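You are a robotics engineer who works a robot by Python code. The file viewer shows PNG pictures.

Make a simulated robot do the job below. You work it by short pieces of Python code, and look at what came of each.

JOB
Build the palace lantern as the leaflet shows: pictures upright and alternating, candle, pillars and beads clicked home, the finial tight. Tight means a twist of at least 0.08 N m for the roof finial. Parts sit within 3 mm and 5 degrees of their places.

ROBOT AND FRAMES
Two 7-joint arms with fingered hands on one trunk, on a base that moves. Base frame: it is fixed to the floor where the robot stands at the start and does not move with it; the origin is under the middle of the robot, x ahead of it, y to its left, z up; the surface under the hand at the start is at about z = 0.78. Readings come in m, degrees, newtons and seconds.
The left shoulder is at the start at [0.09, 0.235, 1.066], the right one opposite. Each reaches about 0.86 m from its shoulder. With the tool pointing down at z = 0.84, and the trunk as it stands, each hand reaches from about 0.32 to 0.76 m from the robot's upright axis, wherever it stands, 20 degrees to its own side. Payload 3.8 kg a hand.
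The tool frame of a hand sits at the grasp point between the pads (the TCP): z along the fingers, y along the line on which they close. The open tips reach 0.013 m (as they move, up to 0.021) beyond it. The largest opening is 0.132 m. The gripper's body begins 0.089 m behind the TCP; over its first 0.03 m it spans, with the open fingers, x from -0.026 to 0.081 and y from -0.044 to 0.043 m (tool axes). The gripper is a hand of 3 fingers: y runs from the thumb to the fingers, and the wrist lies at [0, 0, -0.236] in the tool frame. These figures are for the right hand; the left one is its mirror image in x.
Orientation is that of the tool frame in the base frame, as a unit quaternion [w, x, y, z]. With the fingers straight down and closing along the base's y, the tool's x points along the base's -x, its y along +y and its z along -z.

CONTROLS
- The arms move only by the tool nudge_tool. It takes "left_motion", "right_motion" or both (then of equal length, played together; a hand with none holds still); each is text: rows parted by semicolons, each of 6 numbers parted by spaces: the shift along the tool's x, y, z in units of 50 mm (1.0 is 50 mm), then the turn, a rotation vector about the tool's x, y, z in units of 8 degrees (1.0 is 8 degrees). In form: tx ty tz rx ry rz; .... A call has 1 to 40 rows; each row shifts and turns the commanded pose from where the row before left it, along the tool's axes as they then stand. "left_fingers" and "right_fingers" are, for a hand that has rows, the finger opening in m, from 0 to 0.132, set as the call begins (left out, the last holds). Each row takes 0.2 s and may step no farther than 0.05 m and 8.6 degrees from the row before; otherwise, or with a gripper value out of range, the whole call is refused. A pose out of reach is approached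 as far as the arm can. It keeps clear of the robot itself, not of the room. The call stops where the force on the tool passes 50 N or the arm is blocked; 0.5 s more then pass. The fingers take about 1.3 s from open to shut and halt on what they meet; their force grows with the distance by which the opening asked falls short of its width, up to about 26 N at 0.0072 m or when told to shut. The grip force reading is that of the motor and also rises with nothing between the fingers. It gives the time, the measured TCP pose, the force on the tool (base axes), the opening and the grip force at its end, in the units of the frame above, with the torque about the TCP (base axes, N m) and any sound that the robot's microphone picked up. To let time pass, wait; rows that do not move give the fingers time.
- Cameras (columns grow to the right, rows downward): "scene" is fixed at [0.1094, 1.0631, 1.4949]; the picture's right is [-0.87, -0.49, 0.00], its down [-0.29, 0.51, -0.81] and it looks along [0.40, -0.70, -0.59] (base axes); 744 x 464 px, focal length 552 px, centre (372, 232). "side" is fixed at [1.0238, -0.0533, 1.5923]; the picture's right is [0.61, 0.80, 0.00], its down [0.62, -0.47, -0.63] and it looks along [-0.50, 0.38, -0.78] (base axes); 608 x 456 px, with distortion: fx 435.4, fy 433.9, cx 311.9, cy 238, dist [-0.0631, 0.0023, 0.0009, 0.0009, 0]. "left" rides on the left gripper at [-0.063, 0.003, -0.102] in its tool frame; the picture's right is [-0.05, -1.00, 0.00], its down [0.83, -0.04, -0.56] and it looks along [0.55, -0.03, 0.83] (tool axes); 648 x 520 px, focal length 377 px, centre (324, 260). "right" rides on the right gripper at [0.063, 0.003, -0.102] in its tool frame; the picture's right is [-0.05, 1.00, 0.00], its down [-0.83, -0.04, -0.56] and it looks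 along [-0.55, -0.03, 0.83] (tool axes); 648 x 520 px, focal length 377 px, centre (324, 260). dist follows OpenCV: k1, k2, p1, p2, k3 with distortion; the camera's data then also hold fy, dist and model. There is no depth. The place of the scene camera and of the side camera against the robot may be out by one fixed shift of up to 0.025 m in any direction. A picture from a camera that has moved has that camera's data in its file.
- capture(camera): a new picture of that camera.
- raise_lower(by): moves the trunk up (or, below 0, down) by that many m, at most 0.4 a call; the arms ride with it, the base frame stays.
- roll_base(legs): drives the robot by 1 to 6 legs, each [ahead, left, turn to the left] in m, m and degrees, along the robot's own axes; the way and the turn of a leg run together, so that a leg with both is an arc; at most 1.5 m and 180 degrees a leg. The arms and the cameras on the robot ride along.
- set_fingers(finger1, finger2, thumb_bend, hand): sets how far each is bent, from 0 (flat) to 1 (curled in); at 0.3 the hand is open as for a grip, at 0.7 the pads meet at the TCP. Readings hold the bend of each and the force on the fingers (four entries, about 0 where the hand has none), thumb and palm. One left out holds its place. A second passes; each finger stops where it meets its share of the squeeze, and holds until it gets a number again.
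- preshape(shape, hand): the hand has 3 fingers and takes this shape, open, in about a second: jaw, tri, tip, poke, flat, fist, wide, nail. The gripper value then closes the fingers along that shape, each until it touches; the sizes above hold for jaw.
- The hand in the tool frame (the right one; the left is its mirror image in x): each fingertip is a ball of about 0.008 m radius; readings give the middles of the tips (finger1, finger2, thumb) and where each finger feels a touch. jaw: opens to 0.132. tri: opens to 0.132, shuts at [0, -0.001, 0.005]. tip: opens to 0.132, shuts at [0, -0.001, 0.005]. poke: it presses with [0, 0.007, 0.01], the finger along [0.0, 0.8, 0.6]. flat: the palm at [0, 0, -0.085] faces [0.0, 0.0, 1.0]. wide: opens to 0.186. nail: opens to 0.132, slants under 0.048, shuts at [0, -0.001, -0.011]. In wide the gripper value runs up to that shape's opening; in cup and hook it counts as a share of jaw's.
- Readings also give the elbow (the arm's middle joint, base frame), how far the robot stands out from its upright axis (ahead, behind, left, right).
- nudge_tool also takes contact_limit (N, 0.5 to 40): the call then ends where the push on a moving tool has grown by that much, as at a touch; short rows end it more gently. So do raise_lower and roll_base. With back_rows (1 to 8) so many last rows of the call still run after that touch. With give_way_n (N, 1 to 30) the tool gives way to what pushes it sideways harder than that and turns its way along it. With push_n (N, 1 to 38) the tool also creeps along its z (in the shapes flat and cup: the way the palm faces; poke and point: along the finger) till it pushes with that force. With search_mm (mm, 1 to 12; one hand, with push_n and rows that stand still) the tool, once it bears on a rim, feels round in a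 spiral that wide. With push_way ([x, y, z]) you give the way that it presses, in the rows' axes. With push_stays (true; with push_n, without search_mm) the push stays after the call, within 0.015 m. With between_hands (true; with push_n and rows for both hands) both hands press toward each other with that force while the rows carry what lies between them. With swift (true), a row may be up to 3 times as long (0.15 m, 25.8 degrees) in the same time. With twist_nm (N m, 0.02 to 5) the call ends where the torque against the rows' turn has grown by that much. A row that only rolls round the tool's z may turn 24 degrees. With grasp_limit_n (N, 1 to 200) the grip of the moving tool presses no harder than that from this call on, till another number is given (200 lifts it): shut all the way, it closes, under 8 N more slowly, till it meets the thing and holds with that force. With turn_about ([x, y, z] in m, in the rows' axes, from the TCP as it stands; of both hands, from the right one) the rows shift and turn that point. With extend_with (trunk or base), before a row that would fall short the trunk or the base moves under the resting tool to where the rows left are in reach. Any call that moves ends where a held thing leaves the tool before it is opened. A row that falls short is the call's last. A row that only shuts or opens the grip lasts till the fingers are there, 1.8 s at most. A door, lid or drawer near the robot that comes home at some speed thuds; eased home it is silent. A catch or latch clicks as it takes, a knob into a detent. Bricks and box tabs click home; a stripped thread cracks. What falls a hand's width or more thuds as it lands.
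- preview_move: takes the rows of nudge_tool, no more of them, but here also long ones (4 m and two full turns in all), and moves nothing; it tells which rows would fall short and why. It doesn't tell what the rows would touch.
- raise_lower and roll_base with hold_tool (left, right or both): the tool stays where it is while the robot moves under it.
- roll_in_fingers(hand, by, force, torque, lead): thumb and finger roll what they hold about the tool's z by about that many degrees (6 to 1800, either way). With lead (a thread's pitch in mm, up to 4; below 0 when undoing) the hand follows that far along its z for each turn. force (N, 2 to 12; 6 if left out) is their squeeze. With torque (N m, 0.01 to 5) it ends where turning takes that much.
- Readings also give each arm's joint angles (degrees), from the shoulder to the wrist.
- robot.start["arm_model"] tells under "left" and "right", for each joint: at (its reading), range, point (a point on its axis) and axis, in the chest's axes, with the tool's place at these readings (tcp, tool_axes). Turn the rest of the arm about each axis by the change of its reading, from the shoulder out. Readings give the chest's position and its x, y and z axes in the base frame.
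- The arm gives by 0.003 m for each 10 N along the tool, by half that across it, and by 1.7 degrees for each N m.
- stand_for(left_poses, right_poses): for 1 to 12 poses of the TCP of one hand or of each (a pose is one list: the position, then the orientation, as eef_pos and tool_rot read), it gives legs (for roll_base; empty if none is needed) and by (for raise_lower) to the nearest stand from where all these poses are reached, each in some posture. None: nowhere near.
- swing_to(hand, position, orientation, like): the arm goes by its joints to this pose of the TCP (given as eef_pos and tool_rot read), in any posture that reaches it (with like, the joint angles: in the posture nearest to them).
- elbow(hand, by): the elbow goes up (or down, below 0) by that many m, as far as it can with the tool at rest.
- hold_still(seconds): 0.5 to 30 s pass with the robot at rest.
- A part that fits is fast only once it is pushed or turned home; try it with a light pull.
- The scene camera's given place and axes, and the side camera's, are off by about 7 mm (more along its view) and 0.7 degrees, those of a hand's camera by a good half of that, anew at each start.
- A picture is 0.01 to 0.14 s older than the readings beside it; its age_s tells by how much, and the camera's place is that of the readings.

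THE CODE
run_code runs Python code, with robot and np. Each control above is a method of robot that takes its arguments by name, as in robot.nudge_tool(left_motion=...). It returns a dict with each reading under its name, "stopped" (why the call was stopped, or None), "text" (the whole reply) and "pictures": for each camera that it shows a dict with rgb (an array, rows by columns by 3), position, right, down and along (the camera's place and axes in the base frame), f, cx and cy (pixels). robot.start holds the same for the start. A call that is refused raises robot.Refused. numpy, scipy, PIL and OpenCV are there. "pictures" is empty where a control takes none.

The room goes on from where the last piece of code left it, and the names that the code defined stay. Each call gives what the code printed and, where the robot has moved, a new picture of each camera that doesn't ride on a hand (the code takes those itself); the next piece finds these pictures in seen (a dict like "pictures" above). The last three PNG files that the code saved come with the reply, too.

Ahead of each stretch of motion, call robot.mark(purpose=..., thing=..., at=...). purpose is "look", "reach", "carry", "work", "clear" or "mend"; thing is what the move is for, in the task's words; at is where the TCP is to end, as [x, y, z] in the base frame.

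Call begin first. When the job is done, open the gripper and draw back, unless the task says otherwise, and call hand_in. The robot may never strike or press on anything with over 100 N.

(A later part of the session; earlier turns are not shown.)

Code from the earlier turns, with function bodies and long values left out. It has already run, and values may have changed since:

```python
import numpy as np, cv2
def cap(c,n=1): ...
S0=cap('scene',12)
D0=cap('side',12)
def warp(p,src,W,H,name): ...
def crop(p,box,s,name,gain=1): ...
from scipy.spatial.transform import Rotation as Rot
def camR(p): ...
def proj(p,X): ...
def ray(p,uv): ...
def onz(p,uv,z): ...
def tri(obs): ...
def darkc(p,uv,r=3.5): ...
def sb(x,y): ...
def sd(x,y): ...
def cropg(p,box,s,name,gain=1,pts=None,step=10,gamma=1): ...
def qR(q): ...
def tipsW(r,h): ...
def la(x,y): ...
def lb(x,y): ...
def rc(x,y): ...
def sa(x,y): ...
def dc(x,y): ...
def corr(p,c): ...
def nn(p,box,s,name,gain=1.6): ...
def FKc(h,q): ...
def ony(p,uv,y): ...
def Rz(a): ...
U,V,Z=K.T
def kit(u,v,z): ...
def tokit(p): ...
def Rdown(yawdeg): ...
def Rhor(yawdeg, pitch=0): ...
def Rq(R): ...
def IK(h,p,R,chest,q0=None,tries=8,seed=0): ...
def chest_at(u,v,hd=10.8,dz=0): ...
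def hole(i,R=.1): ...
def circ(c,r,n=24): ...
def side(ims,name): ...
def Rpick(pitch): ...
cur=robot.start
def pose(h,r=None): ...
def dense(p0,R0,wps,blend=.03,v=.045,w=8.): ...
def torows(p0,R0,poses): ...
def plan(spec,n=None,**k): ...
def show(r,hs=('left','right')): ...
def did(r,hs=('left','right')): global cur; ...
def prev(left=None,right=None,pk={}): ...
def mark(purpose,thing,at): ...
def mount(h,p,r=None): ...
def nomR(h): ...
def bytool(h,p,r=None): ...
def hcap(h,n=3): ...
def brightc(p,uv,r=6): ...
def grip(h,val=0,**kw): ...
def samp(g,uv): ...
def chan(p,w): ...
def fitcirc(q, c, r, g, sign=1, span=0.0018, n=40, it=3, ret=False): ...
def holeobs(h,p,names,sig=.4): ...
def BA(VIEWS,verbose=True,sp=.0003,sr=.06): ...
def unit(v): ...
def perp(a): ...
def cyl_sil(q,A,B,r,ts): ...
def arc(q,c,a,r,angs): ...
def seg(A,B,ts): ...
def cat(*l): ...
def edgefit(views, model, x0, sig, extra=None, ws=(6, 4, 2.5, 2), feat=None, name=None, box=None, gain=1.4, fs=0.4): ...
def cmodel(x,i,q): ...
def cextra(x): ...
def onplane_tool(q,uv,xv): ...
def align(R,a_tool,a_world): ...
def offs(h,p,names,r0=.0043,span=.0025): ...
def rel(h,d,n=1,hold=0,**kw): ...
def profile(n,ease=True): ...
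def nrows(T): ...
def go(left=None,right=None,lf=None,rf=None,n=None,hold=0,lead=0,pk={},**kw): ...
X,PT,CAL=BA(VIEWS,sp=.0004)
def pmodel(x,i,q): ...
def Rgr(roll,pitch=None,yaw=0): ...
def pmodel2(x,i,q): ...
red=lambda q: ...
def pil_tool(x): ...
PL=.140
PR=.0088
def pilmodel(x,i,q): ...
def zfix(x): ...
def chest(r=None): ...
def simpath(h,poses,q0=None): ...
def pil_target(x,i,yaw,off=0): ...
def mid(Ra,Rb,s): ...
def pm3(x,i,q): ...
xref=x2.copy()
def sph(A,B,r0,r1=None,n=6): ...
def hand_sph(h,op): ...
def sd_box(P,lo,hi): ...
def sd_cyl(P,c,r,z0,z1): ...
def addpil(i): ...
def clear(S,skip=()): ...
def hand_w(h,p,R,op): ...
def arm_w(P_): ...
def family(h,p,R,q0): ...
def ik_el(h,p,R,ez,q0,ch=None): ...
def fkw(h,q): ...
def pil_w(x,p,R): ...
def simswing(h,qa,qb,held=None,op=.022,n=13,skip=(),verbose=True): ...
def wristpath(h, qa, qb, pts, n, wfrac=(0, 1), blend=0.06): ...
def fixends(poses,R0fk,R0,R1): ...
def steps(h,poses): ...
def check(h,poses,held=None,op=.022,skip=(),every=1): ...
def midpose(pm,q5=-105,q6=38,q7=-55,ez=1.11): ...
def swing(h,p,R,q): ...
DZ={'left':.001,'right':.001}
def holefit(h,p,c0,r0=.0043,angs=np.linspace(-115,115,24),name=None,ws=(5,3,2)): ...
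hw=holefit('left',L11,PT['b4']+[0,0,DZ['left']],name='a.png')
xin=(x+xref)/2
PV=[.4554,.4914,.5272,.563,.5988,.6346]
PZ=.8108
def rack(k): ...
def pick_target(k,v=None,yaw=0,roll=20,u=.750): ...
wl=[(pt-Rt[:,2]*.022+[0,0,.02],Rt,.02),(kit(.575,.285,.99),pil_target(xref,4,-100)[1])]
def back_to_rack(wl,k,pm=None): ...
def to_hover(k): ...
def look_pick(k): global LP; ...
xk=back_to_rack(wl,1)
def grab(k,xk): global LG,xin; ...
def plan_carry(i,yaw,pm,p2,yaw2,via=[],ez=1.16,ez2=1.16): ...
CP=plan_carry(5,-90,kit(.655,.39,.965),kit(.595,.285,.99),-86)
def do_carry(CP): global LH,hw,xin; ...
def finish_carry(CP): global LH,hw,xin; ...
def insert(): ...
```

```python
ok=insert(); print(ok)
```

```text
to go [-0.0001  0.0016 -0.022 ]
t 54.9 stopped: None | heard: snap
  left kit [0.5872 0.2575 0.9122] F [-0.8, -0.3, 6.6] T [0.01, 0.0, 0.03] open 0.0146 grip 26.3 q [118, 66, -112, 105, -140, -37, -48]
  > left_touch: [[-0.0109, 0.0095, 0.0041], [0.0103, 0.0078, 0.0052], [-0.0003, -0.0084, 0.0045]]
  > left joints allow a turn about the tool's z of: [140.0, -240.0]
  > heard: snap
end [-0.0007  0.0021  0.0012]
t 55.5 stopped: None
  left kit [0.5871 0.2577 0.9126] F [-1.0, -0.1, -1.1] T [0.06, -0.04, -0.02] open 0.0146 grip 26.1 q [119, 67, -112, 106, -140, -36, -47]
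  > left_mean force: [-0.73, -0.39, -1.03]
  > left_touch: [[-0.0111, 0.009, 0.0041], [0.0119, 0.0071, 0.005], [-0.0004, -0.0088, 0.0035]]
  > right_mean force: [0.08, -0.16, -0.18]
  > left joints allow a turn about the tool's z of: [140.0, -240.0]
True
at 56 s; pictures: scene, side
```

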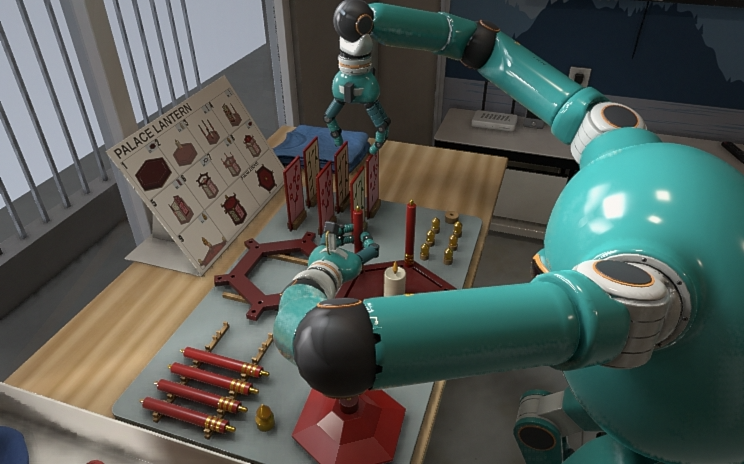

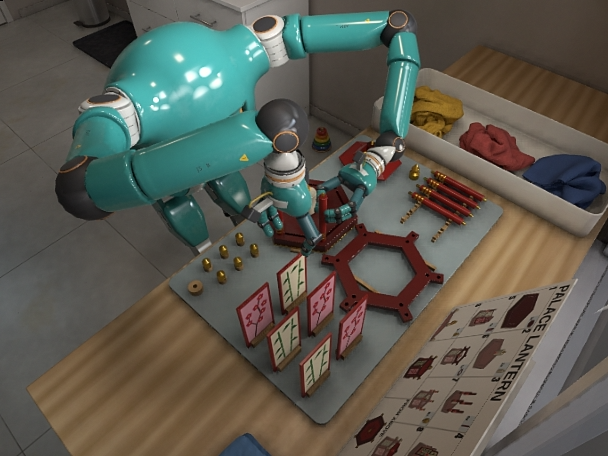

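```python
CMD={h:pose(h) for h in ('left','right')}
def cmd(h): return CMD[h][0].copy(),CMD[h][1].copy()
def plan(spec,n=None,**k):
    fs={h:dense(*cmd(h),w,**k) for h,w in spec.items()}
    N=max(nrows(T) for f,T in fs.values()); N=max(N,n or 0)
    return {h:[f(s*T) for s in profile(N)] for h,(f,T) in fs.items()}
def run(pl,lf=None,rf=None,hold=0,lead=0,**kw):
    a={}
    for h in pl: a[h+'_motion']='; '.join(['0 0 0 0 0 0']*lead+torows(*cmd(h),pl[h])+['0 0 0 0 0 0']*hold)
    if lf is not None: a['left_fingers']=lf
    if rf is not None: a['right_fingers']=rf
    r=did(robot.nudge_tool(**a,**kw),list(pl))
    for h in pl:
        if r['stopped'] is None and 'push_n' not in kw and 'give_way_n' not in kw: CMD[h]=pl[h][-1]
        elif r['stopped'] and "row's line" in r['stopped']:
            P=[CMD[h]]+list(pl[h]); m=pose(h)[0]; best=None
            for (A,Ra),(B,Rb) in zip(P[:-1],P[1:]):
                d=B-A; t=np.clip((m-A)@d/max(d@d,1e-12),0,1); c=A+t*d; e=np.linalg.norm(c-m)
                if best is None or e<best[0]: best=(e,c,mid(Ra,Rb,t))
            CMD[h]=best[1:]
        else: CMD[h]=pose(h)
        print('   lag',h,(tokit(pose(h)[0]-CMD[h][0])*1e3).round(1),np.degrees(tokit(Rot.from_matrix(pose(h)[1]@CMD[h][1].T).as_rotvec())).round(2))
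    return r
def go(left=None,right=None,n=None,pk={},**kw):
    return run(plan({h:w for h,w in (('left',left),('right',right)) if w is not None},n,**pk),**kw)
def prev(left=None,right=None,pk={}):
    pl=plan({h:w for h,w in (('left',left),('right',right)) if w is not None},None,**pk)
    r=robot.preview_move(**{h+'_motion':'; '.join(torows(*cmd(h),pl[h])) for h in pl}); print(len(list(pl.values())[0]),'rows',r['text'].split('\nleft fingertips')[0].split('\nright fingertips')[0]); return r
def rel(h,d,n=1,**kw):
    p,R=cmd(h); return run({h:[(p+np.array(d,float)*(i+1)/n,R) for i in range(n)]},**kw)
def swing(h,p,R,q):
    r=did(robot.swing_to(hand=h,position=[float(v) for v in p],orientation=Rq(R),like=[float(v) for v in q]),[h])
    CMD[h]=(np.array(p),R) if r['stopped'] is None else pose(h); return r
def show(r,hs=('left','right')):
    print('t',r['time_s'],'stopped:',(r['stopped'] or '')[:110],*[f'| {k}: {r[k]}' for k in r if 'sound' in k or 'heard' in k])
    for h in hs:
        print(' ',h,'kit',tokit(r[h+'_eef_pos']).round(4),'F',r.get(h+'_mean force',r[h+'_contact_force']),'T',r[h+'_wrist_torque'],'open',r[h+'_opening'],'grip',r[h+'_grasp_force'],'q',np.round(r[h+'_joint angles']).astype(int).tolist())
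    known=set(robot.start.keys())
    for l in r['text'].split('\n'):
        if l.split(':')[0] not in known and not any(s in l for s in ('joints allow','mean force','_touch','heard:','stopped in row')): print('  >',l)
def blend_t(h,apparent,model,w=.35):
    # target for the commanded pose: the model's place, moved by a share of what the picture shows of the hand's offset from its command
    e=pose(h)[0]-(apparent-model)-CMD[h][0]; e[2]=0; print(' hand off command (mm)',(tokit(e)*1e3).round(2)); return model-w*e
def insert(i):
    f,a=pil_tool(xin); pt,Rt=cmd('left'); R_=align(Rt,a,Z); tg=blend_t('left',hw,PT[f'b{i}']+[0,0,DZ['left']])-R_@f; print('to go',tokit(tg-pt))
    mark('work','pillar',tg)
    r=go(left=[(tg+[0,0,.016],R_,.004),(tg+[0,0,-.002],R_,.004)],pk=dict(blend=.002),contact_limit=7); print('end',tokit(pose('left')[0]-tg))
    if 'snap' in r['text']:
        fz=r['left_contact_force'][2]
        r=rel('left',[0,0,.0014+max(fz,0)*.0005],1,hold=2); return r['left_mean force'][2]<-.8
    return False
addpil(5)
pt,Rt=cmd('left')
wl=[(pt-Rt[:,2]*.022+[0,0,.016],Rt,.02),(kit(.595,.325,.975),Rt)]
pl=plan({'left':wl})['left']; check('left',pl,op=.027); qa=simpath('left',pl)[-1][0]
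Rm,qm=midpose(kit(.69,.45,.93),-100,62,-57,1.1); w=simswing('left',qa,qm,n=7); print(w)
if w[0]>30: xk=back_to_rack(wl,2); rack(3)
```

```text
0 [0.587 0.266 0.92 ] [ 120.   68. -113.  106. -141.  -37.  -46.] e0 el1.12 (6, 'pil5') (93, 'roof') 
1 [0.588 0.285 0.937] [ 123.   72. -115.  107. -144.  -40.  -43.] e0 el1.13 (18, 'pil5') (102, 'roof') 
2 [0.593 0.315 0.966] [ 129.   76. -120.  107. -146.  -44.  -38.] e0 el1.16 (45, 'pil5') (123, 'roof') 
3 [0.595 0.325 0.975] [ 132.   77. -123.  106. -146.  -46.  -37.] e0 el1.17 (55, 'pil5') (131, 'roof') 
0.00 [0.595 0.325 0.975] [(54, 'pil5'), (131, 'roof')]
0.17 [0.656 0.316 0.982] [(60, 'pil5'), (142, 'roof')]
0.33 [0.703 0.325 0.983] [(86, 'pil5'), (154, 'roof')]
0.50 [0.733 0.349 0.975] [(109, 'pil5'), (166, 'roof')]
0.67 [0.74  0.38  0.961] [(124, 'ring'), (178, 'roof')]
0.83 [0.725 0.415 0.944] [(109, 'ring'), (188, 'tray')]
1.00 [0.69 0.45 0.93] [(101, 'rack'), (182, 'tray')]
(54, 'pil5')
t 57.5 stopped: 
  left kit [0.5966 0.3242 0.9759] F [0.8, 0.2, 0.3] T [0.01, -0.01, -0.01] open 0.0281 grip 0.1 q [129, 78, -118, 106, -149, -45, -34]
   lag left [ 1.6 -0.8  0.9] [-0.1   0.12  0.01]
swing clearance (54, 'pil5')
t 60.7 stopped: 
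  left kit [0.6907 0.4473 0.9299] F [-0.3, 0.3, -0.2] T [0.01, 0.02, 0.01] open 0.0281 grip 0.0 q [101, 80, -60, 113, -100, 63, -57]
(25, 'table') (25, 'rack')
t 63.0 stopped: 
  left kit [0.7521 0.52   0.8341] F [-0.1, -0.3, -0.6] T [-0.01, -0.02, 0.02] open 0.021 grip 0.0 q [114, 38, -79, 41, -100, 103, -62]
   lag left [-0.9  0.2  0.1] [-0.22 -0.02  0.11]
[[-0.0119, 0.0178, 0.0047], [0.012, 0.0181, 0.005], [-0.0001, -0.0201, 0.0045]]
pillar [0.5257 0.5256 0.6609 0.8106] 0.18155063370500313
at 63 s; pictures: scene, side, a.png
```

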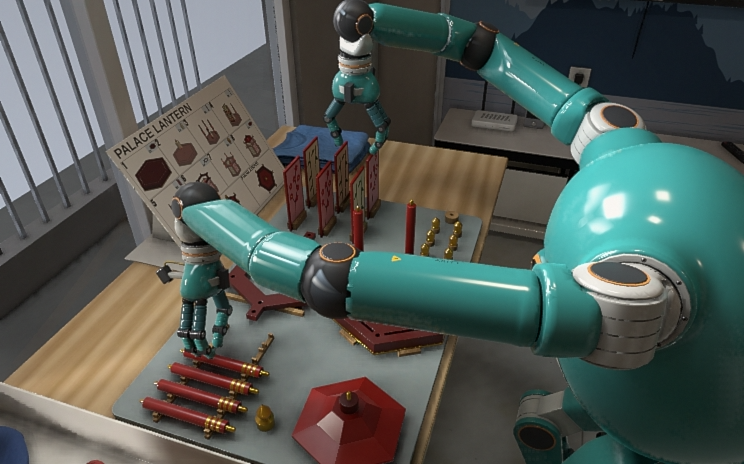

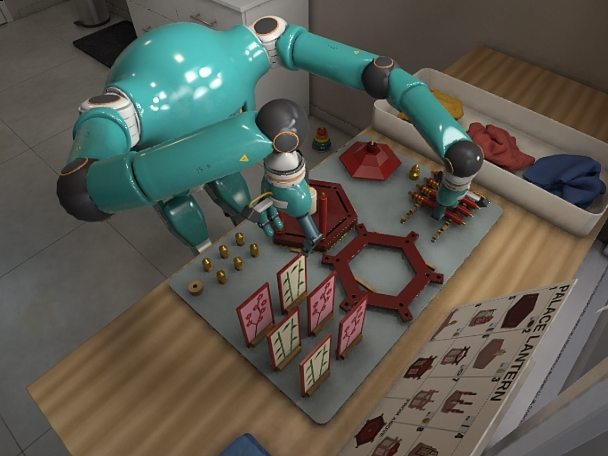

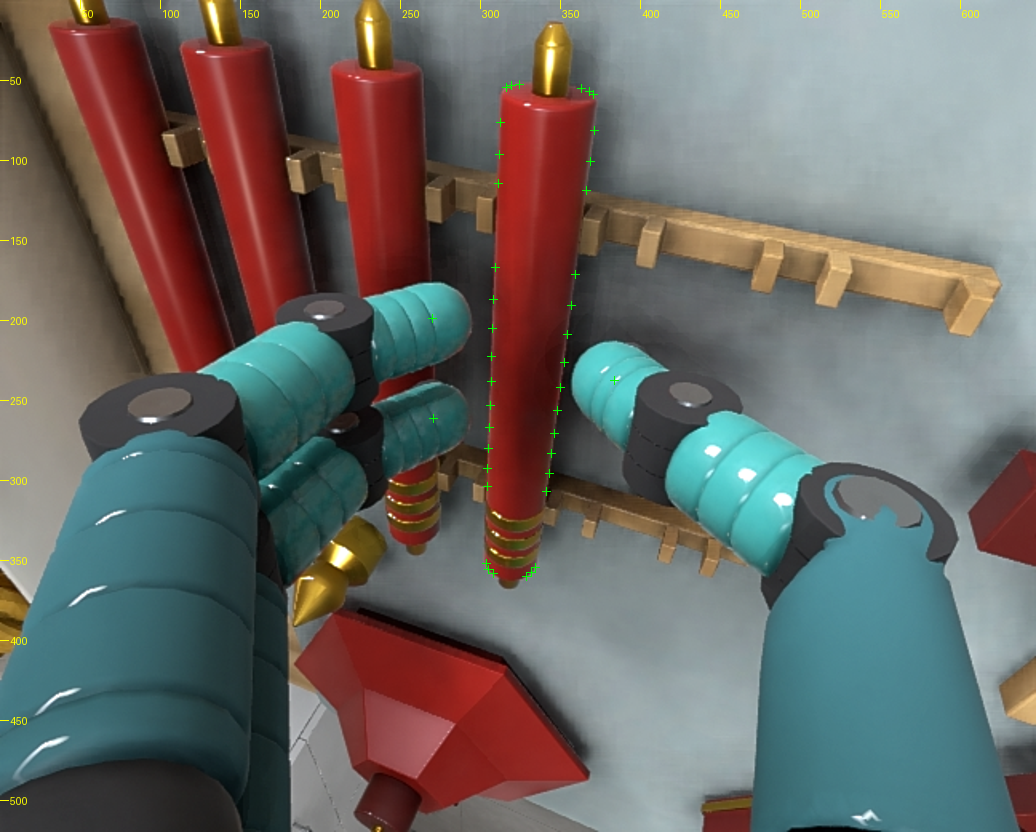

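```python
grab(2,xk)
PV[3:]=[.5615,.5973,.6331]
CP=plan_carry(3,-104,kit(.635,.44,.965),kit(.495,.375,1.0),-88,via=[kit(.44,.315,.985)],ez2=1.17)
```

```text
t 64.4 stopped: 
  left kit [0.7503 0.5257 0.8149] F [0.3, 0.2, 0.0] T [-0.03, 0.02, 0.0] open 0.021 grip 0.0 q [112, 39, -79, 42, -100, 101, -62]
   lag left [-0.2  0.7 -0.4] [-0.34  0.01  0.08]
t 65.5 stopped: 
  left kit [0.7501 0.526  0.815 ] F [-0.07, -0.14, -0.2] T [-0.02, -0.02, 0.01] open 0.0144 grip 26.4 q [112, 39, -79, 42, -100, 101, -62]
[[-0.0125, 0.0143, 0.0045], [0.0117, 0.0142, 0.0047], [-0.0007, -0.0141, 0.0028]] [11.5, 11.6, 0.1, 0.0, 23.0, 0.1]
in hand [ 0.0881 -0.0006  0.0164  0.0034 -0.123 ] 0.12277276264016596
rows 1 12 (44, 'rack') (54, 'rack')
swing end [ 145.   98. -136.  128. -154.  -42.  -36.] 0.0 10
swing (48, 'candle')
rows 3 8 (18, 'table') (14, 'candle') (65, 'roof') end [ 122.   72. -121.  130. -138.  -35.  -64.] err 0.0
at 66 s; pictures: scene, side, a.png
```

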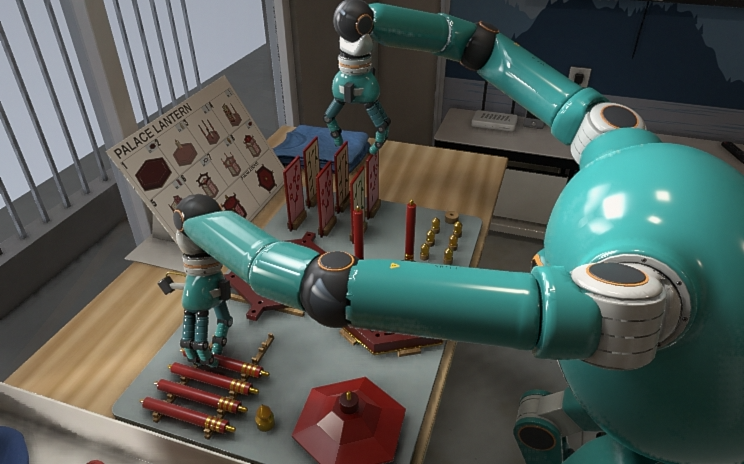

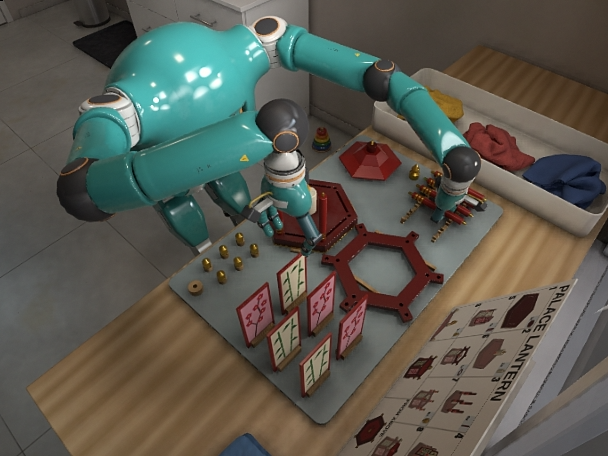

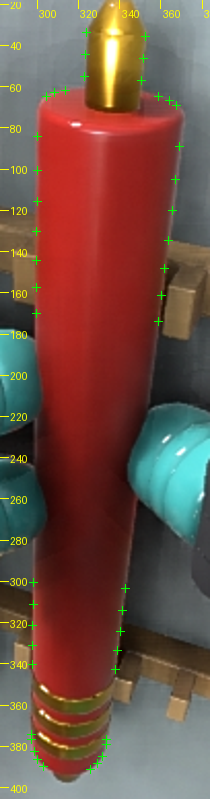

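```python
CP=plan_carry(3,-103,kit(.635,.44,.965),kit(.50,.372,1.0),-79,via=[kit(.44,.315,.985)],ez2=1.16)
do_carry(CP)
```

```text
rows 1 12 (44, 'rack') (54, 'rack')
swing end [ 144.  103. -134.  135. -147.  -30.  -42.] 0.0 9
swing (45, 'candle')
rows 3 9 (18, 'table') (15, 'candle') (65, 'roof') end [ 122.   72. -121.  131. -136.  -34.  -66.] err 0.0
t 68.3 stopped: 
  left kit [0.6338 0.44   0.9645] F [0.2, -0.5, -0.6] T [0.01, 0.01, 0.01] open 0.0142 grip 25.5 q [90, 96, -54, 130, -105, 37, -55]
   lag left [-1.2  0.  -0.5] [ 0.06 -0.13 -0.1 ]
swing clearance (45, 'candle')
Traceback (most recent call last):
  File "code50", line 2, in <module>
    do_carry(CP)
    ~~~~~~~~^^^^
  File "code46", line 6, in do_carry
    r=swing('left',CP['p2'],CP['R2'],CP['q2']); assert r['stopped'] is None and r['left_joint angles'][5]<-10
  File "code48", line 32, in swing
    r=did(robot.swing_to(hand=h,position=[float(v) for v in p],orientation=Rq(R),like=[float(v) for v in q]),[h])
          ~~~~~~~~~~~~~~^^^^^^^^^^^^^^^^^^^^^^^^^^^^^^^^^^^^^^^^^^^^^^^^^^^^^^^^^^^^^^^^^^^^^^^^^^^^^^^^^^^^
Refused: it found no way there; nothing moved
at 68 s; pictures: scene, side
```

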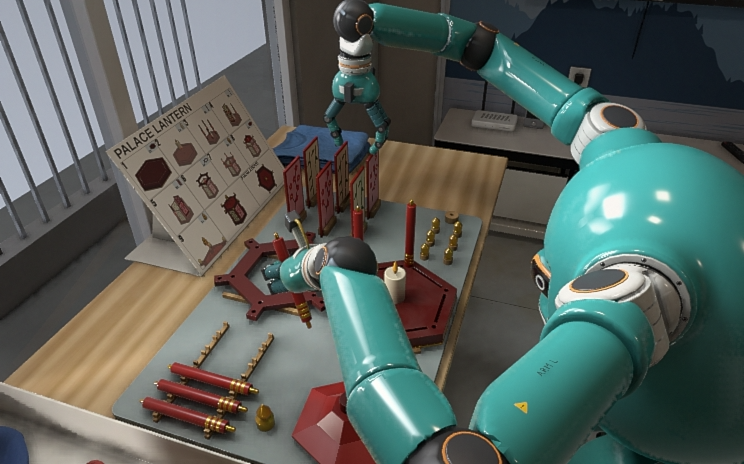

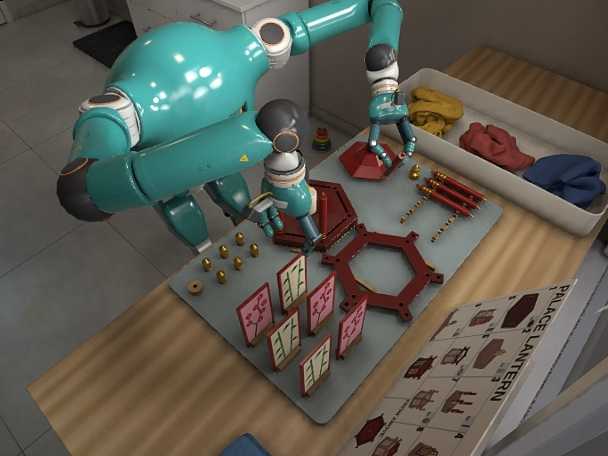

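```python
def try_swing(h,cands,held=None,minc=50):
    for p2,R2_,ez,q0 in cands:
        q2_,e,m,_=ik_el(h,p2,R2_,ez,q0); w=simswing(h,cur[h+'_joint angles'],q2_,held,n=11,verbose=False); print('cand',tokit(p2).round(3),q2_.round(0),round(m),w)
        if w[0]<minc or e>1: continue
        try: return swing(h,p2,R2_,q2_)
        except robot.Refused as ex: print('refused',ex)
    return None
q0=[121,75,-117,116,-125,-40,-60]
r=try_swing('left',[(kit(.515,.375,1.025),pil_target(xin,3,-82)[1],1.18,q0),(kit(.56,.37,1.02),pil_target(xin,3,-80)[1],1.17,q0),(kit(.59,.37,1.0),pil_target(xin,3,-78)[1],1.16,q0)],lambda p,R:pil_w(xin,p,R))
if r is not None:
    CP['w3'][0]=(kit(.445,.325,1.0),CP['Ri'])
    pl=plan({'left':CP['w3']},blend=.015)['left']; check('left',pl,lambda p,R:pil_w(xin,p,R)); prev(left=CP['w3'])
```

```text
cand [0.515 0.375 1.025] [ 157.  100. -144.  129. -150.  -36.  -35.] 3 (61, 'candle')
refused it found no way there; nothing moved
cand [0.56 0.37 1.02] [ 139.   95. -124.  122. -148.  -35.  -34.] 16 (73, 'candle')
refused it found no way there; nothing moved
cand [0.59 0.37 1.  ] [ 131.   91. -119.  118. -145.  -35.  -38.] 19 (73, 'base')
refused it found no way there; nothing moved
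at 68 s; pictures: scene, side
```

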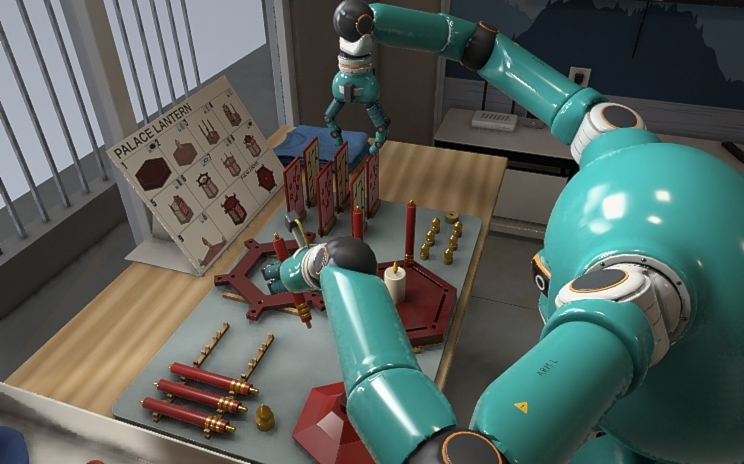

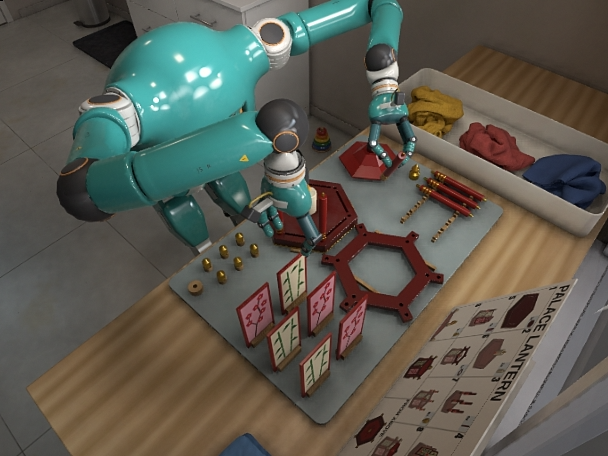

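```python
r=try_swing('left',[(kit(.56,.345,1.005),pil_target(xin,3,-70)[1],1.15,q0),(kit(.59,.34,1.0),pil_target(xin,3,-68)[1],1.15,q0),(kit(.61,.36,1.0),pil_target(xin,3,-62)[1],1.15,q0),(kit(.62,.36,1.04),pil_target(xin,3,-62)[1],1.19,q0)],lambda p,R:pil_w(xin,p,R))
if r is not None:
    CP['w3']=[(kit(.50,.365,1.0),pil_target(xin,3,-90)[1]),(kit(.44,.32,.985),CP['Ri'])]+CP['w3'][-2:]
    pl=plan({'left':CP['w3']},blend=.015)['left']; check('left',pl,lambda p,R:pil_w(xin,p,R)); prev(left=CP['w3'])
```

```text
cand [0.56  0.345 1.005] [ 125.   96. -109.  133. -121.  -19.  -61.] 11 (53, 'candle')
t 70.6 stopped: 
  left kit [0.5592 0.3456 1.0044] F [-0.3, 0.4, -0.8] T [0.01, -0.03, -0.02] open 0.0142 grip 26.1 q [123, 96, -106, 133, -122, -18, -60]
0 [0.547 0.349 1.004] [ 130.   97. -116.  131. -134.  -23.  -50.] e0 el1.15 (89, 'pil5') (120, 'roof') (45, 'candle')
1 [0.524 0.357 1.002] [ 136.   97. -123.  129. -147.  -33.  -39.] e0 el1.16 (94, 'candle') (119, 'roof') (37, 'candle')
2 [0.5   0.362 1.   ] [ 140.   96. -129.  127. -154.  -42.  -35.] e0 el1.17 (88, 'candle') (118, 'roof') (36, 'candle')
3 [0.467 0.341 0.992] [ 140.   91. -130.  128. -153.  -44.  -38.] e0 el1.17 (69, 'candle') (108, 'roof') (26, 'candle')
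4 [0.437 0.312 0.982] [ 139.   85. -130.  130. -150.  -44.  -43.] e0 el1.18 (59, 'candle') (100, 'roof') (38, 'candle')
5 [0.422 0.274 0.968] [ 133.   79. -124.  133. -142.  -36.  -52.] e0 el1.17 (45, 'candle') (99, 'roof') (41, 'base')
6 [0.416 0.257 0.951] [ 129.   76. -121.  134. -138.  -33.  -59.] e0 el1.15 (34, 'candle') (94, 'roof') (24, 'base')
7 [0.416 0.257 0.938] [ 126.   75. -121.  133. -137.  -33.  -61.] e0 el1.14 (25, 'candle') (83, 'roof') (10, 'base')
8 [0.416 0.257 0.934] [ 126.   74. -121.  133. -137.  -33.  -62.] e0 el1.14 (22, 'candle') (80, 'roof') (7, 'base')
9 rows every row is in reach
at 71 s; pictures: scene, side
```

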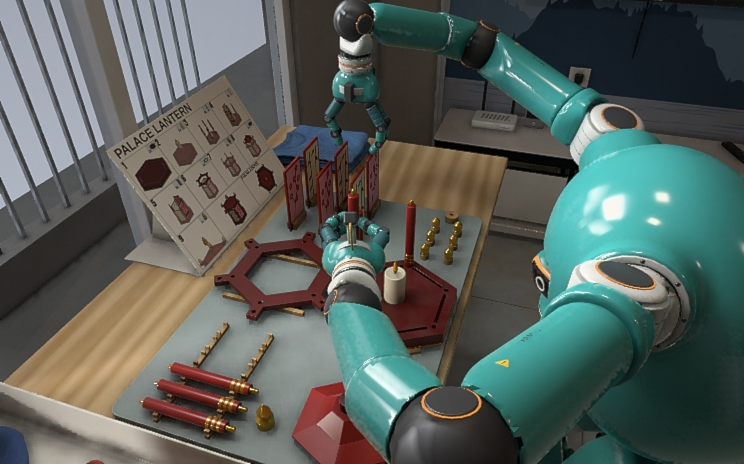

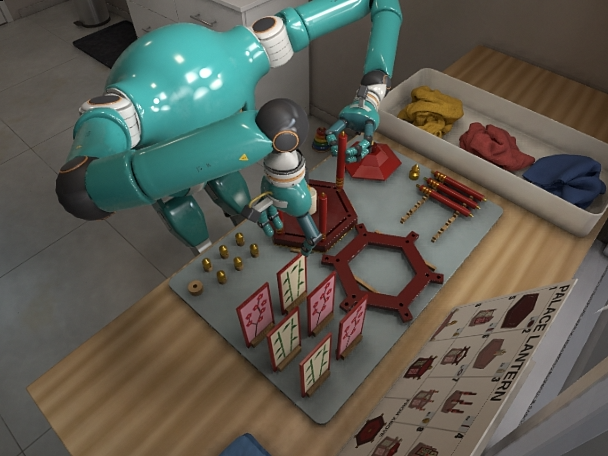

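```python
CP['w3'][0]=(kit(.50,.365,1.0),pil_target(xin,3,-84)[1]); CP['w3'][1]=(kit(.44,.32,.985),pil_target(xin,3,-98)[1])
finish_carry(CP)
```

```text
t 72.5 stopped: 
  left kit [0.4138 0.2569 0.9333] F [0.3, -0.6, -1.1] T [-0.01, 0.01, -0.05] open 0.0142 grip 25.8 q [116, 77, -109, 133, -147, -30, -53]
   lag left [-1.9 -0.  -0.7] [-0.19 -0.03 -0.06]
elbow [0.4067 0.7355 1.1127] off [-0.0018 -0.0004 -0.0007]
in hand [ 0.0877 -0.0002  0.017  -0.0027 -0.1287] [ 0.0881 -0.0006  0.0164  0.0034 -0.123 ] 0.12036717236230106
 hole off (kit, mm) [-0.53  0.23  0.  ] r 4.27 e 0.11
at 73 s; pictures: scene, side, a.png
```

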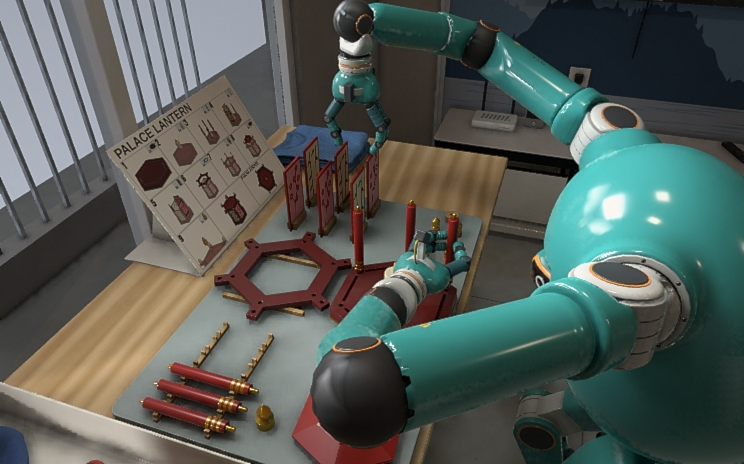

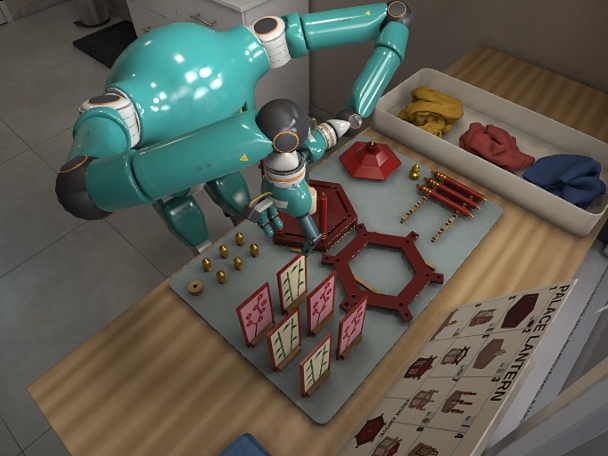

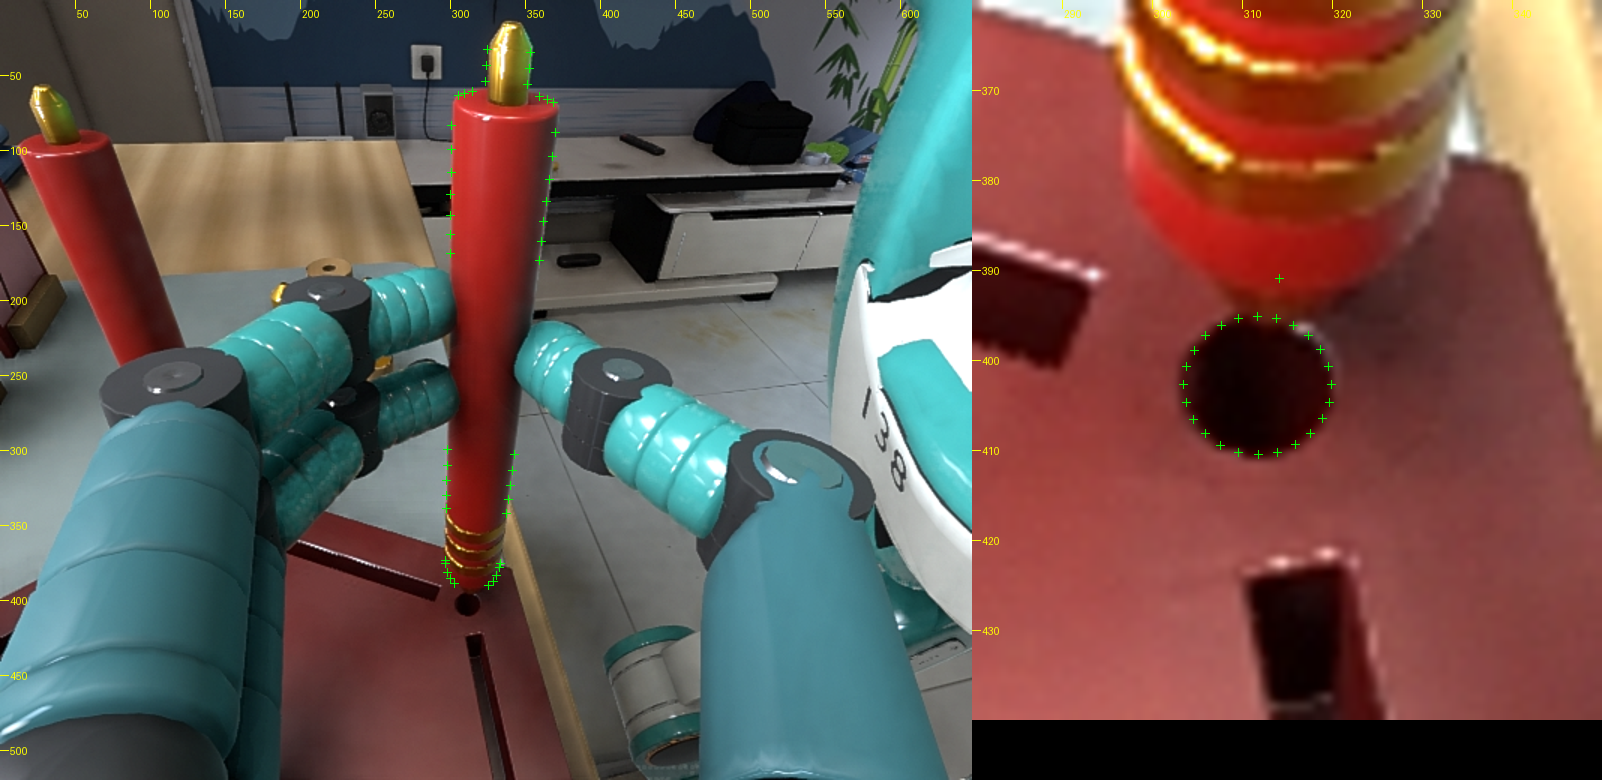

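```python
ok=insert(3); print(ok)
if ok:
    addpil(3); pt,Rt=cmd('left')
    wl=[(pt-Rt[:,2]*.022+[0,0,.018],Rt,.02),(kit(.45,.32,.97),Rhor(-95,7)),(kit(.56,.39,.985),Rhor(-70,7))]
    pl=plan({'left':wl})['left']; check('left',pl,op=.027); qa=simpath('left',pl)[-1][0]
    Rm,qm=midpose(kit(.69,.465,.93),-100,62,-57,1.1); w=simswing('left',qa,qm,n=7); print(w)
```

```text
hand off command (mm) [-1.35 -0.24  0.  ]
to go [ 0.0006  0.0002 -0.0222]
t 74.0 stopped: stopped in row 5 (left hand): the force on the tool changed by as much as was asked; the commanded pose now li
  left kit [0.4147 0.2573 0.9264] F [0.2, 0.3, -0.3] T [0.0, 0.01, -0.01] open 0.0061 grip 26.5 q [115, 76, -110, 132, -147, -30, -53]
   lag left [-1.6  0.2 -0. ] [ 0.02 -0.2   0.12]
end [-0.0016  0.0002  0.0145]
False
at 74 s; pictures: scene, side
```

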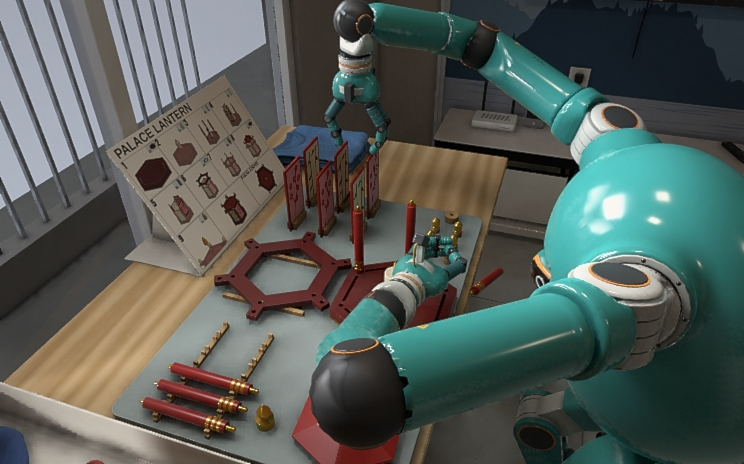

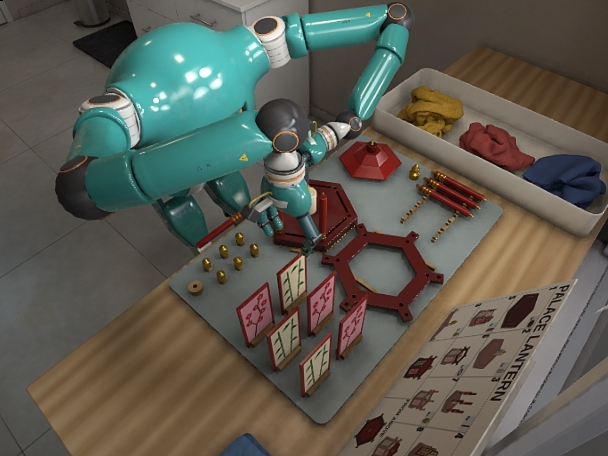

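```python
print(cur['text'])
Sa=seen['scene']; Da=seen['side']
mark('mend','pillar',pose('left')[0])
r=did(robot.hold_still(seconds=2))
Sb=cap('scene',3); Db=cap('side',3); Lb=hcap('left'); Rb=hcap('right')
side([cropg(Sb,(372,180,744,464),2.4,None,1.6,step=20),cropg(Db,(0,60,304,340),2.4,None,1.6,step=20)],'a.png')
cropg(Lb,(0,0,648,520),1.6,'b.png',1.4,step=50); cropg(Rb,(0,0,648,520),1.6,'c.png',1.6,step=50)
```

```text
time_s: 74.0
left_eef_pos: [0.3591, 0.3304, 0.9264]
left_tool_rot: [0.46, 0.541, 0.52, -0.475]
left_contact_force: [0.2, 0.3, -0.3]
left_wrist_torque: [0.0, 0.01, -0.01]
left_opening: 0.0061
left_grasp_force: 26.5
left_shape: jaw
left_bend: [0.73, 0.73, 0.72]
left_finger forces: [0.1, 0.0, 0.0, 0.1, 0.0, 0.0]
left_fingertips: [[-0.012, 0.003, 0.0007], [0.0124, 0.0027, 0.0009], [0.0005, -0.0014, -0.0018]]
left_joint angles: [115.1, 76.1, -109.5, 132.3, -147.2, -29.6, -53.1]
left_elbow: [0.2651, 0.7978, 1.1093]
right_eef_pos: [0.6148, 0.2136, 1.0171]
right_tool_rot: [0.002, 0.771, -0.636, 0.0]
right_contact_force: [0.5, 0.4, -0.2]
right_wrist_torque: [0.0, -0.02, -0.01]
right_opening: 0.06
right_grasp_force: 0.1
right_shape: jaw
right_bend: [0.52, 0.52, 0.52]
right_finger forces: [0.1, 0.0, 0.0, 0.0, 0.0, 0.0]
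right_fingertips: [[0.0115, 0.0377, 0.0059], [-0.0125, 0.0382, 0.0051], [0.0002, -0.0395, 0.0042]]
right_joint angles: [127.9, 62.6, -71.0, 84.0, 105.7, -105.5, -127.3]
right_elbow: [0.4647, -0.0291, 1.1665]
left joints allow a turn about the tool's z of: [130.0, -250.0]
trunk travel left (down, up): [-0.36, 0.122]
robot x, y, heading: [0.0364, 0.2849, 11.0]
stands out: [0.625, 0.28, 0.539, 0.455]
chest position: [0.0822, 0.2924, 1.0591]
chest axes: [[0.8656, 0.1645, -0.473], [-0.1867, 0.9824, 0.0], [0.4647, 0.0883, 0.8811]]
stopped in row 5 (left hand): the force on the tool changed by as much as was asked; the commanded pose now lies on the row's line, as far along as the tool got
t 76.0 stopped:  | heard: thud, thud
  left kit [0.4148 0.2572 0.9264] F [-0.01, -0.09, -0.03] T [0.0, 0.01, -0.03] open 0.0001 grip 25.5 q [115, 76, -110, 132, -147, -30, -53]
  right kit [0.6441 0.0946 1.0171] F [0.01, -0.05, -0.01] T [0.04, 0.02, 0.04] open 0.06 grip 0.0 q [128, 63, -71, 84, 106, -105, -127]
at 76 s; pictures: scene, side, a.png, b.png, c.png
```

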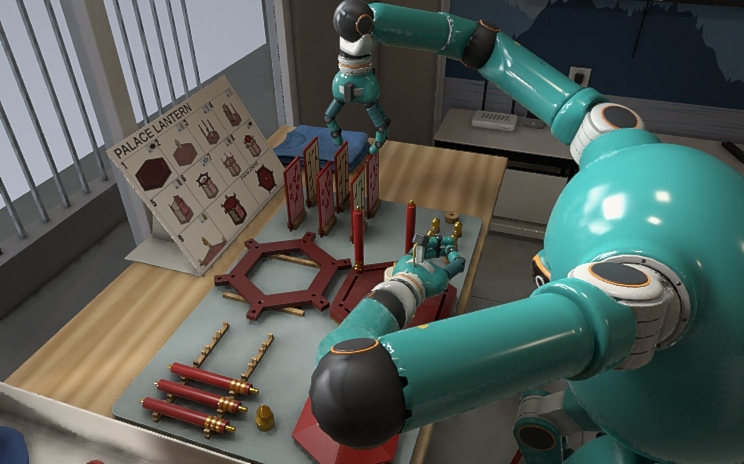

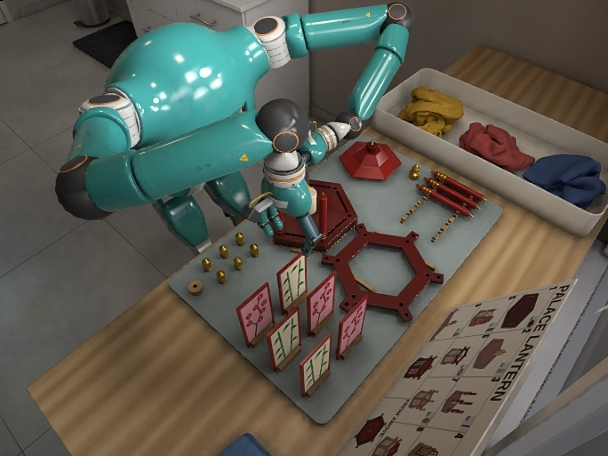

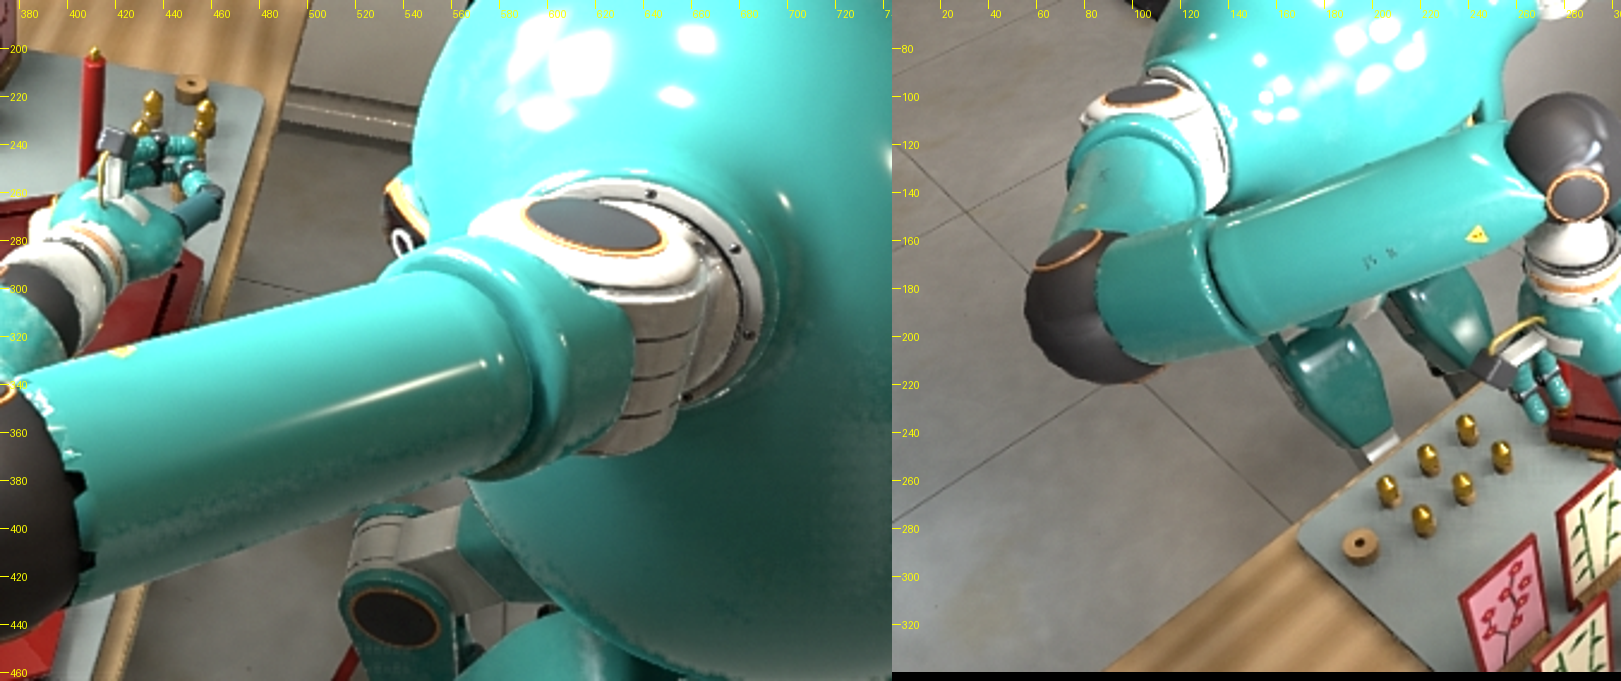

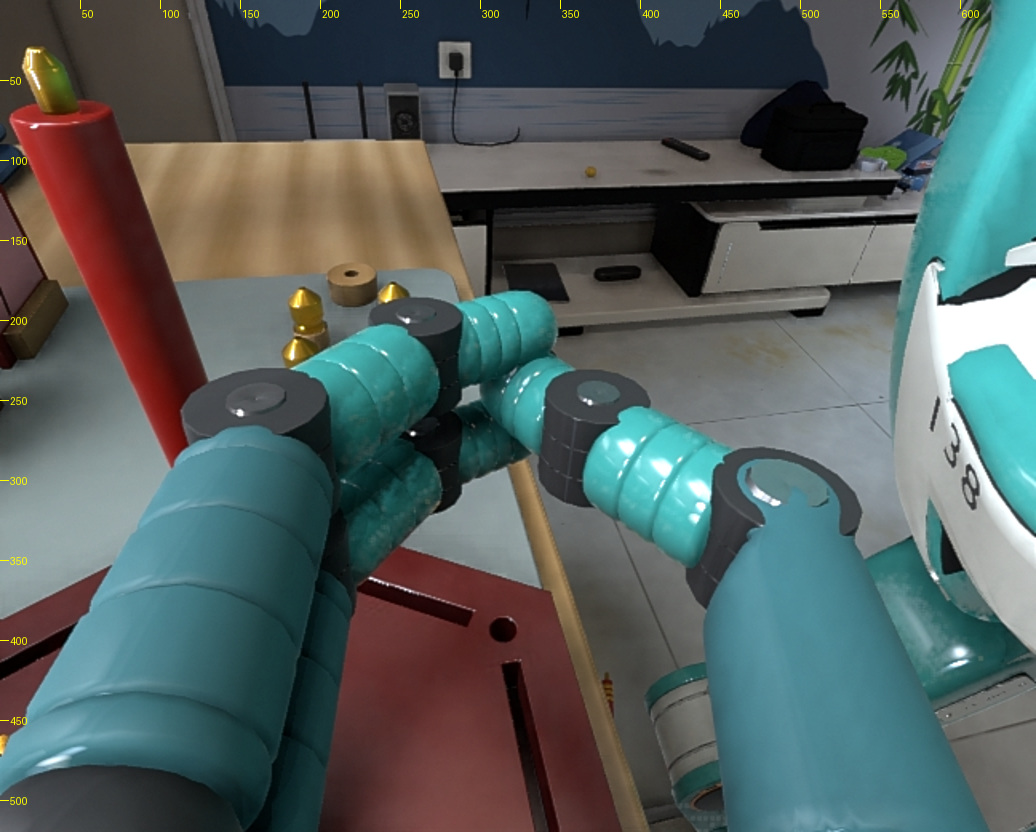

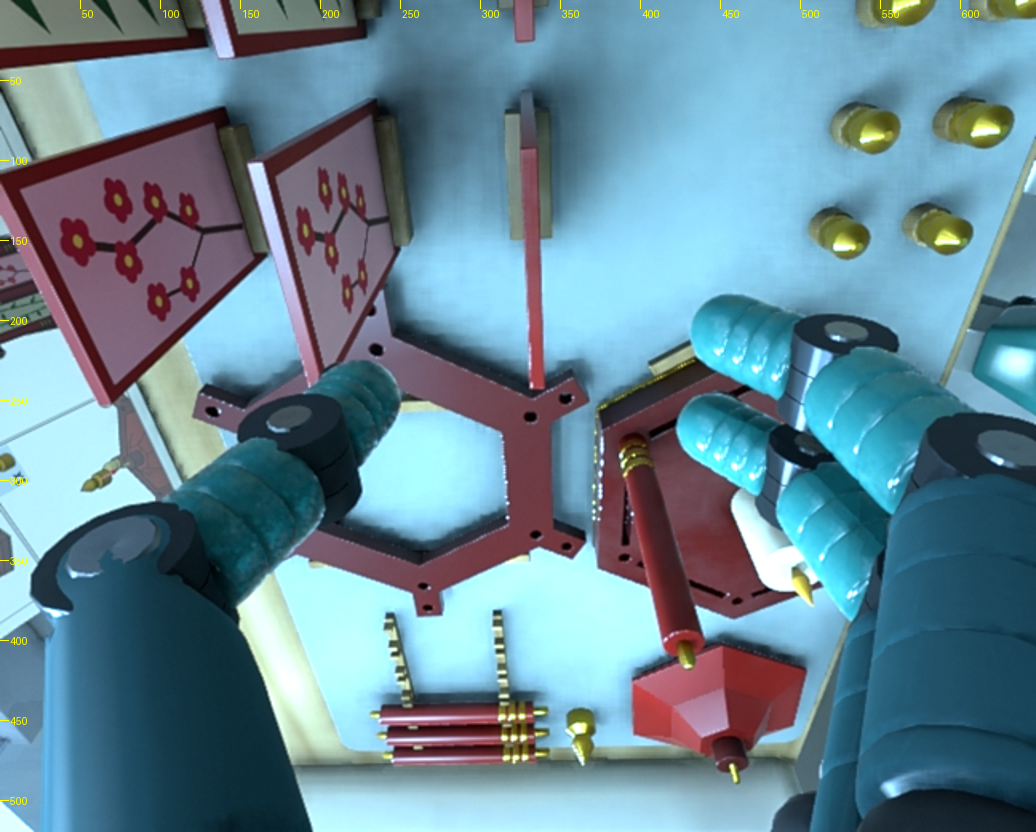

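```python
Lb2=hcap('left',4); Sb2=cap('scene',4)
side([cropg(Lb,(355,405,405,465),12,None,2),cropg(Lb2,(355,405,405,465),12,None,2),cropg(Sb2,(495,425,545,464),12,None,2)],'a.png')
ql=CAL('left',Lb2); qs_=CAL('scene',Sb2)
for uv in [(379.5,421),(380.5,432),(382,445)]: print('left',tokit(onz(ql,uv,.009)).round(3))
for uv in [(519,451),(512,463)]: print('scene',tokit(onz(qs_,uv,.009)).round(3))
print('robot',tokit([*cur['robot x, y, heading'][:2],0]))
print('falling',tri([(CAL('scene',Sa),(503,270)),(CAL('side',Da),(197,248))]),tri([(CAL('scene',Sa),(472,293)),(CAL('side',Da),(244,213))]))
# peg length from the hover picture and the rack
f,a=pil_tool(xin); pt,Rt=LH['tool']; q=CAL('left',LH)
print('axis z at x=0',f[2]+a[2]/a[0]*-f[0],'peg tip vs hole',tokit(pt+Rt@(f-a*.0155)-hw))
Sc=CAL('scene',S0); Dc=CAL('side',D0)
side([cropg(D0,(385,195,415,222),20,None,1.5,proj(Dc,[kit(u,.4554,.8105) for u in (.645,.6605)]),step=5),cropg(S0,(265,330,295,357),20,None,1.5,proj(Sc,[kit(u,.4554,.8105) for u in (.645,.6605)]),step=5)],'b.png')
```

```text
left [ 0.137 -0.084  0.009]
left [ 0.144 -0.055  0.009]
left [ 0.151 -0.022  0.009]
scene [ 0.188 -0.018  0.009]
scene [0.203 0.028 0.009]
robot [0.0893 0.2731 0.    ]
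falling (array([0.3078, 0.1273, 0.7456]), [array([-1.74,  0.85]), array([-1.48, -0.77])]) (array([0.3229, 0.2706, 0.7891]), [array([ 1.16, -0.5 ]), array([0.88, 0.42])])
axis z at x=0 0.005628861731787373 peg tip vs hole [-0.0012 -0.001   0.006 ]
at 76 s; pictures: a.png, b.png
```

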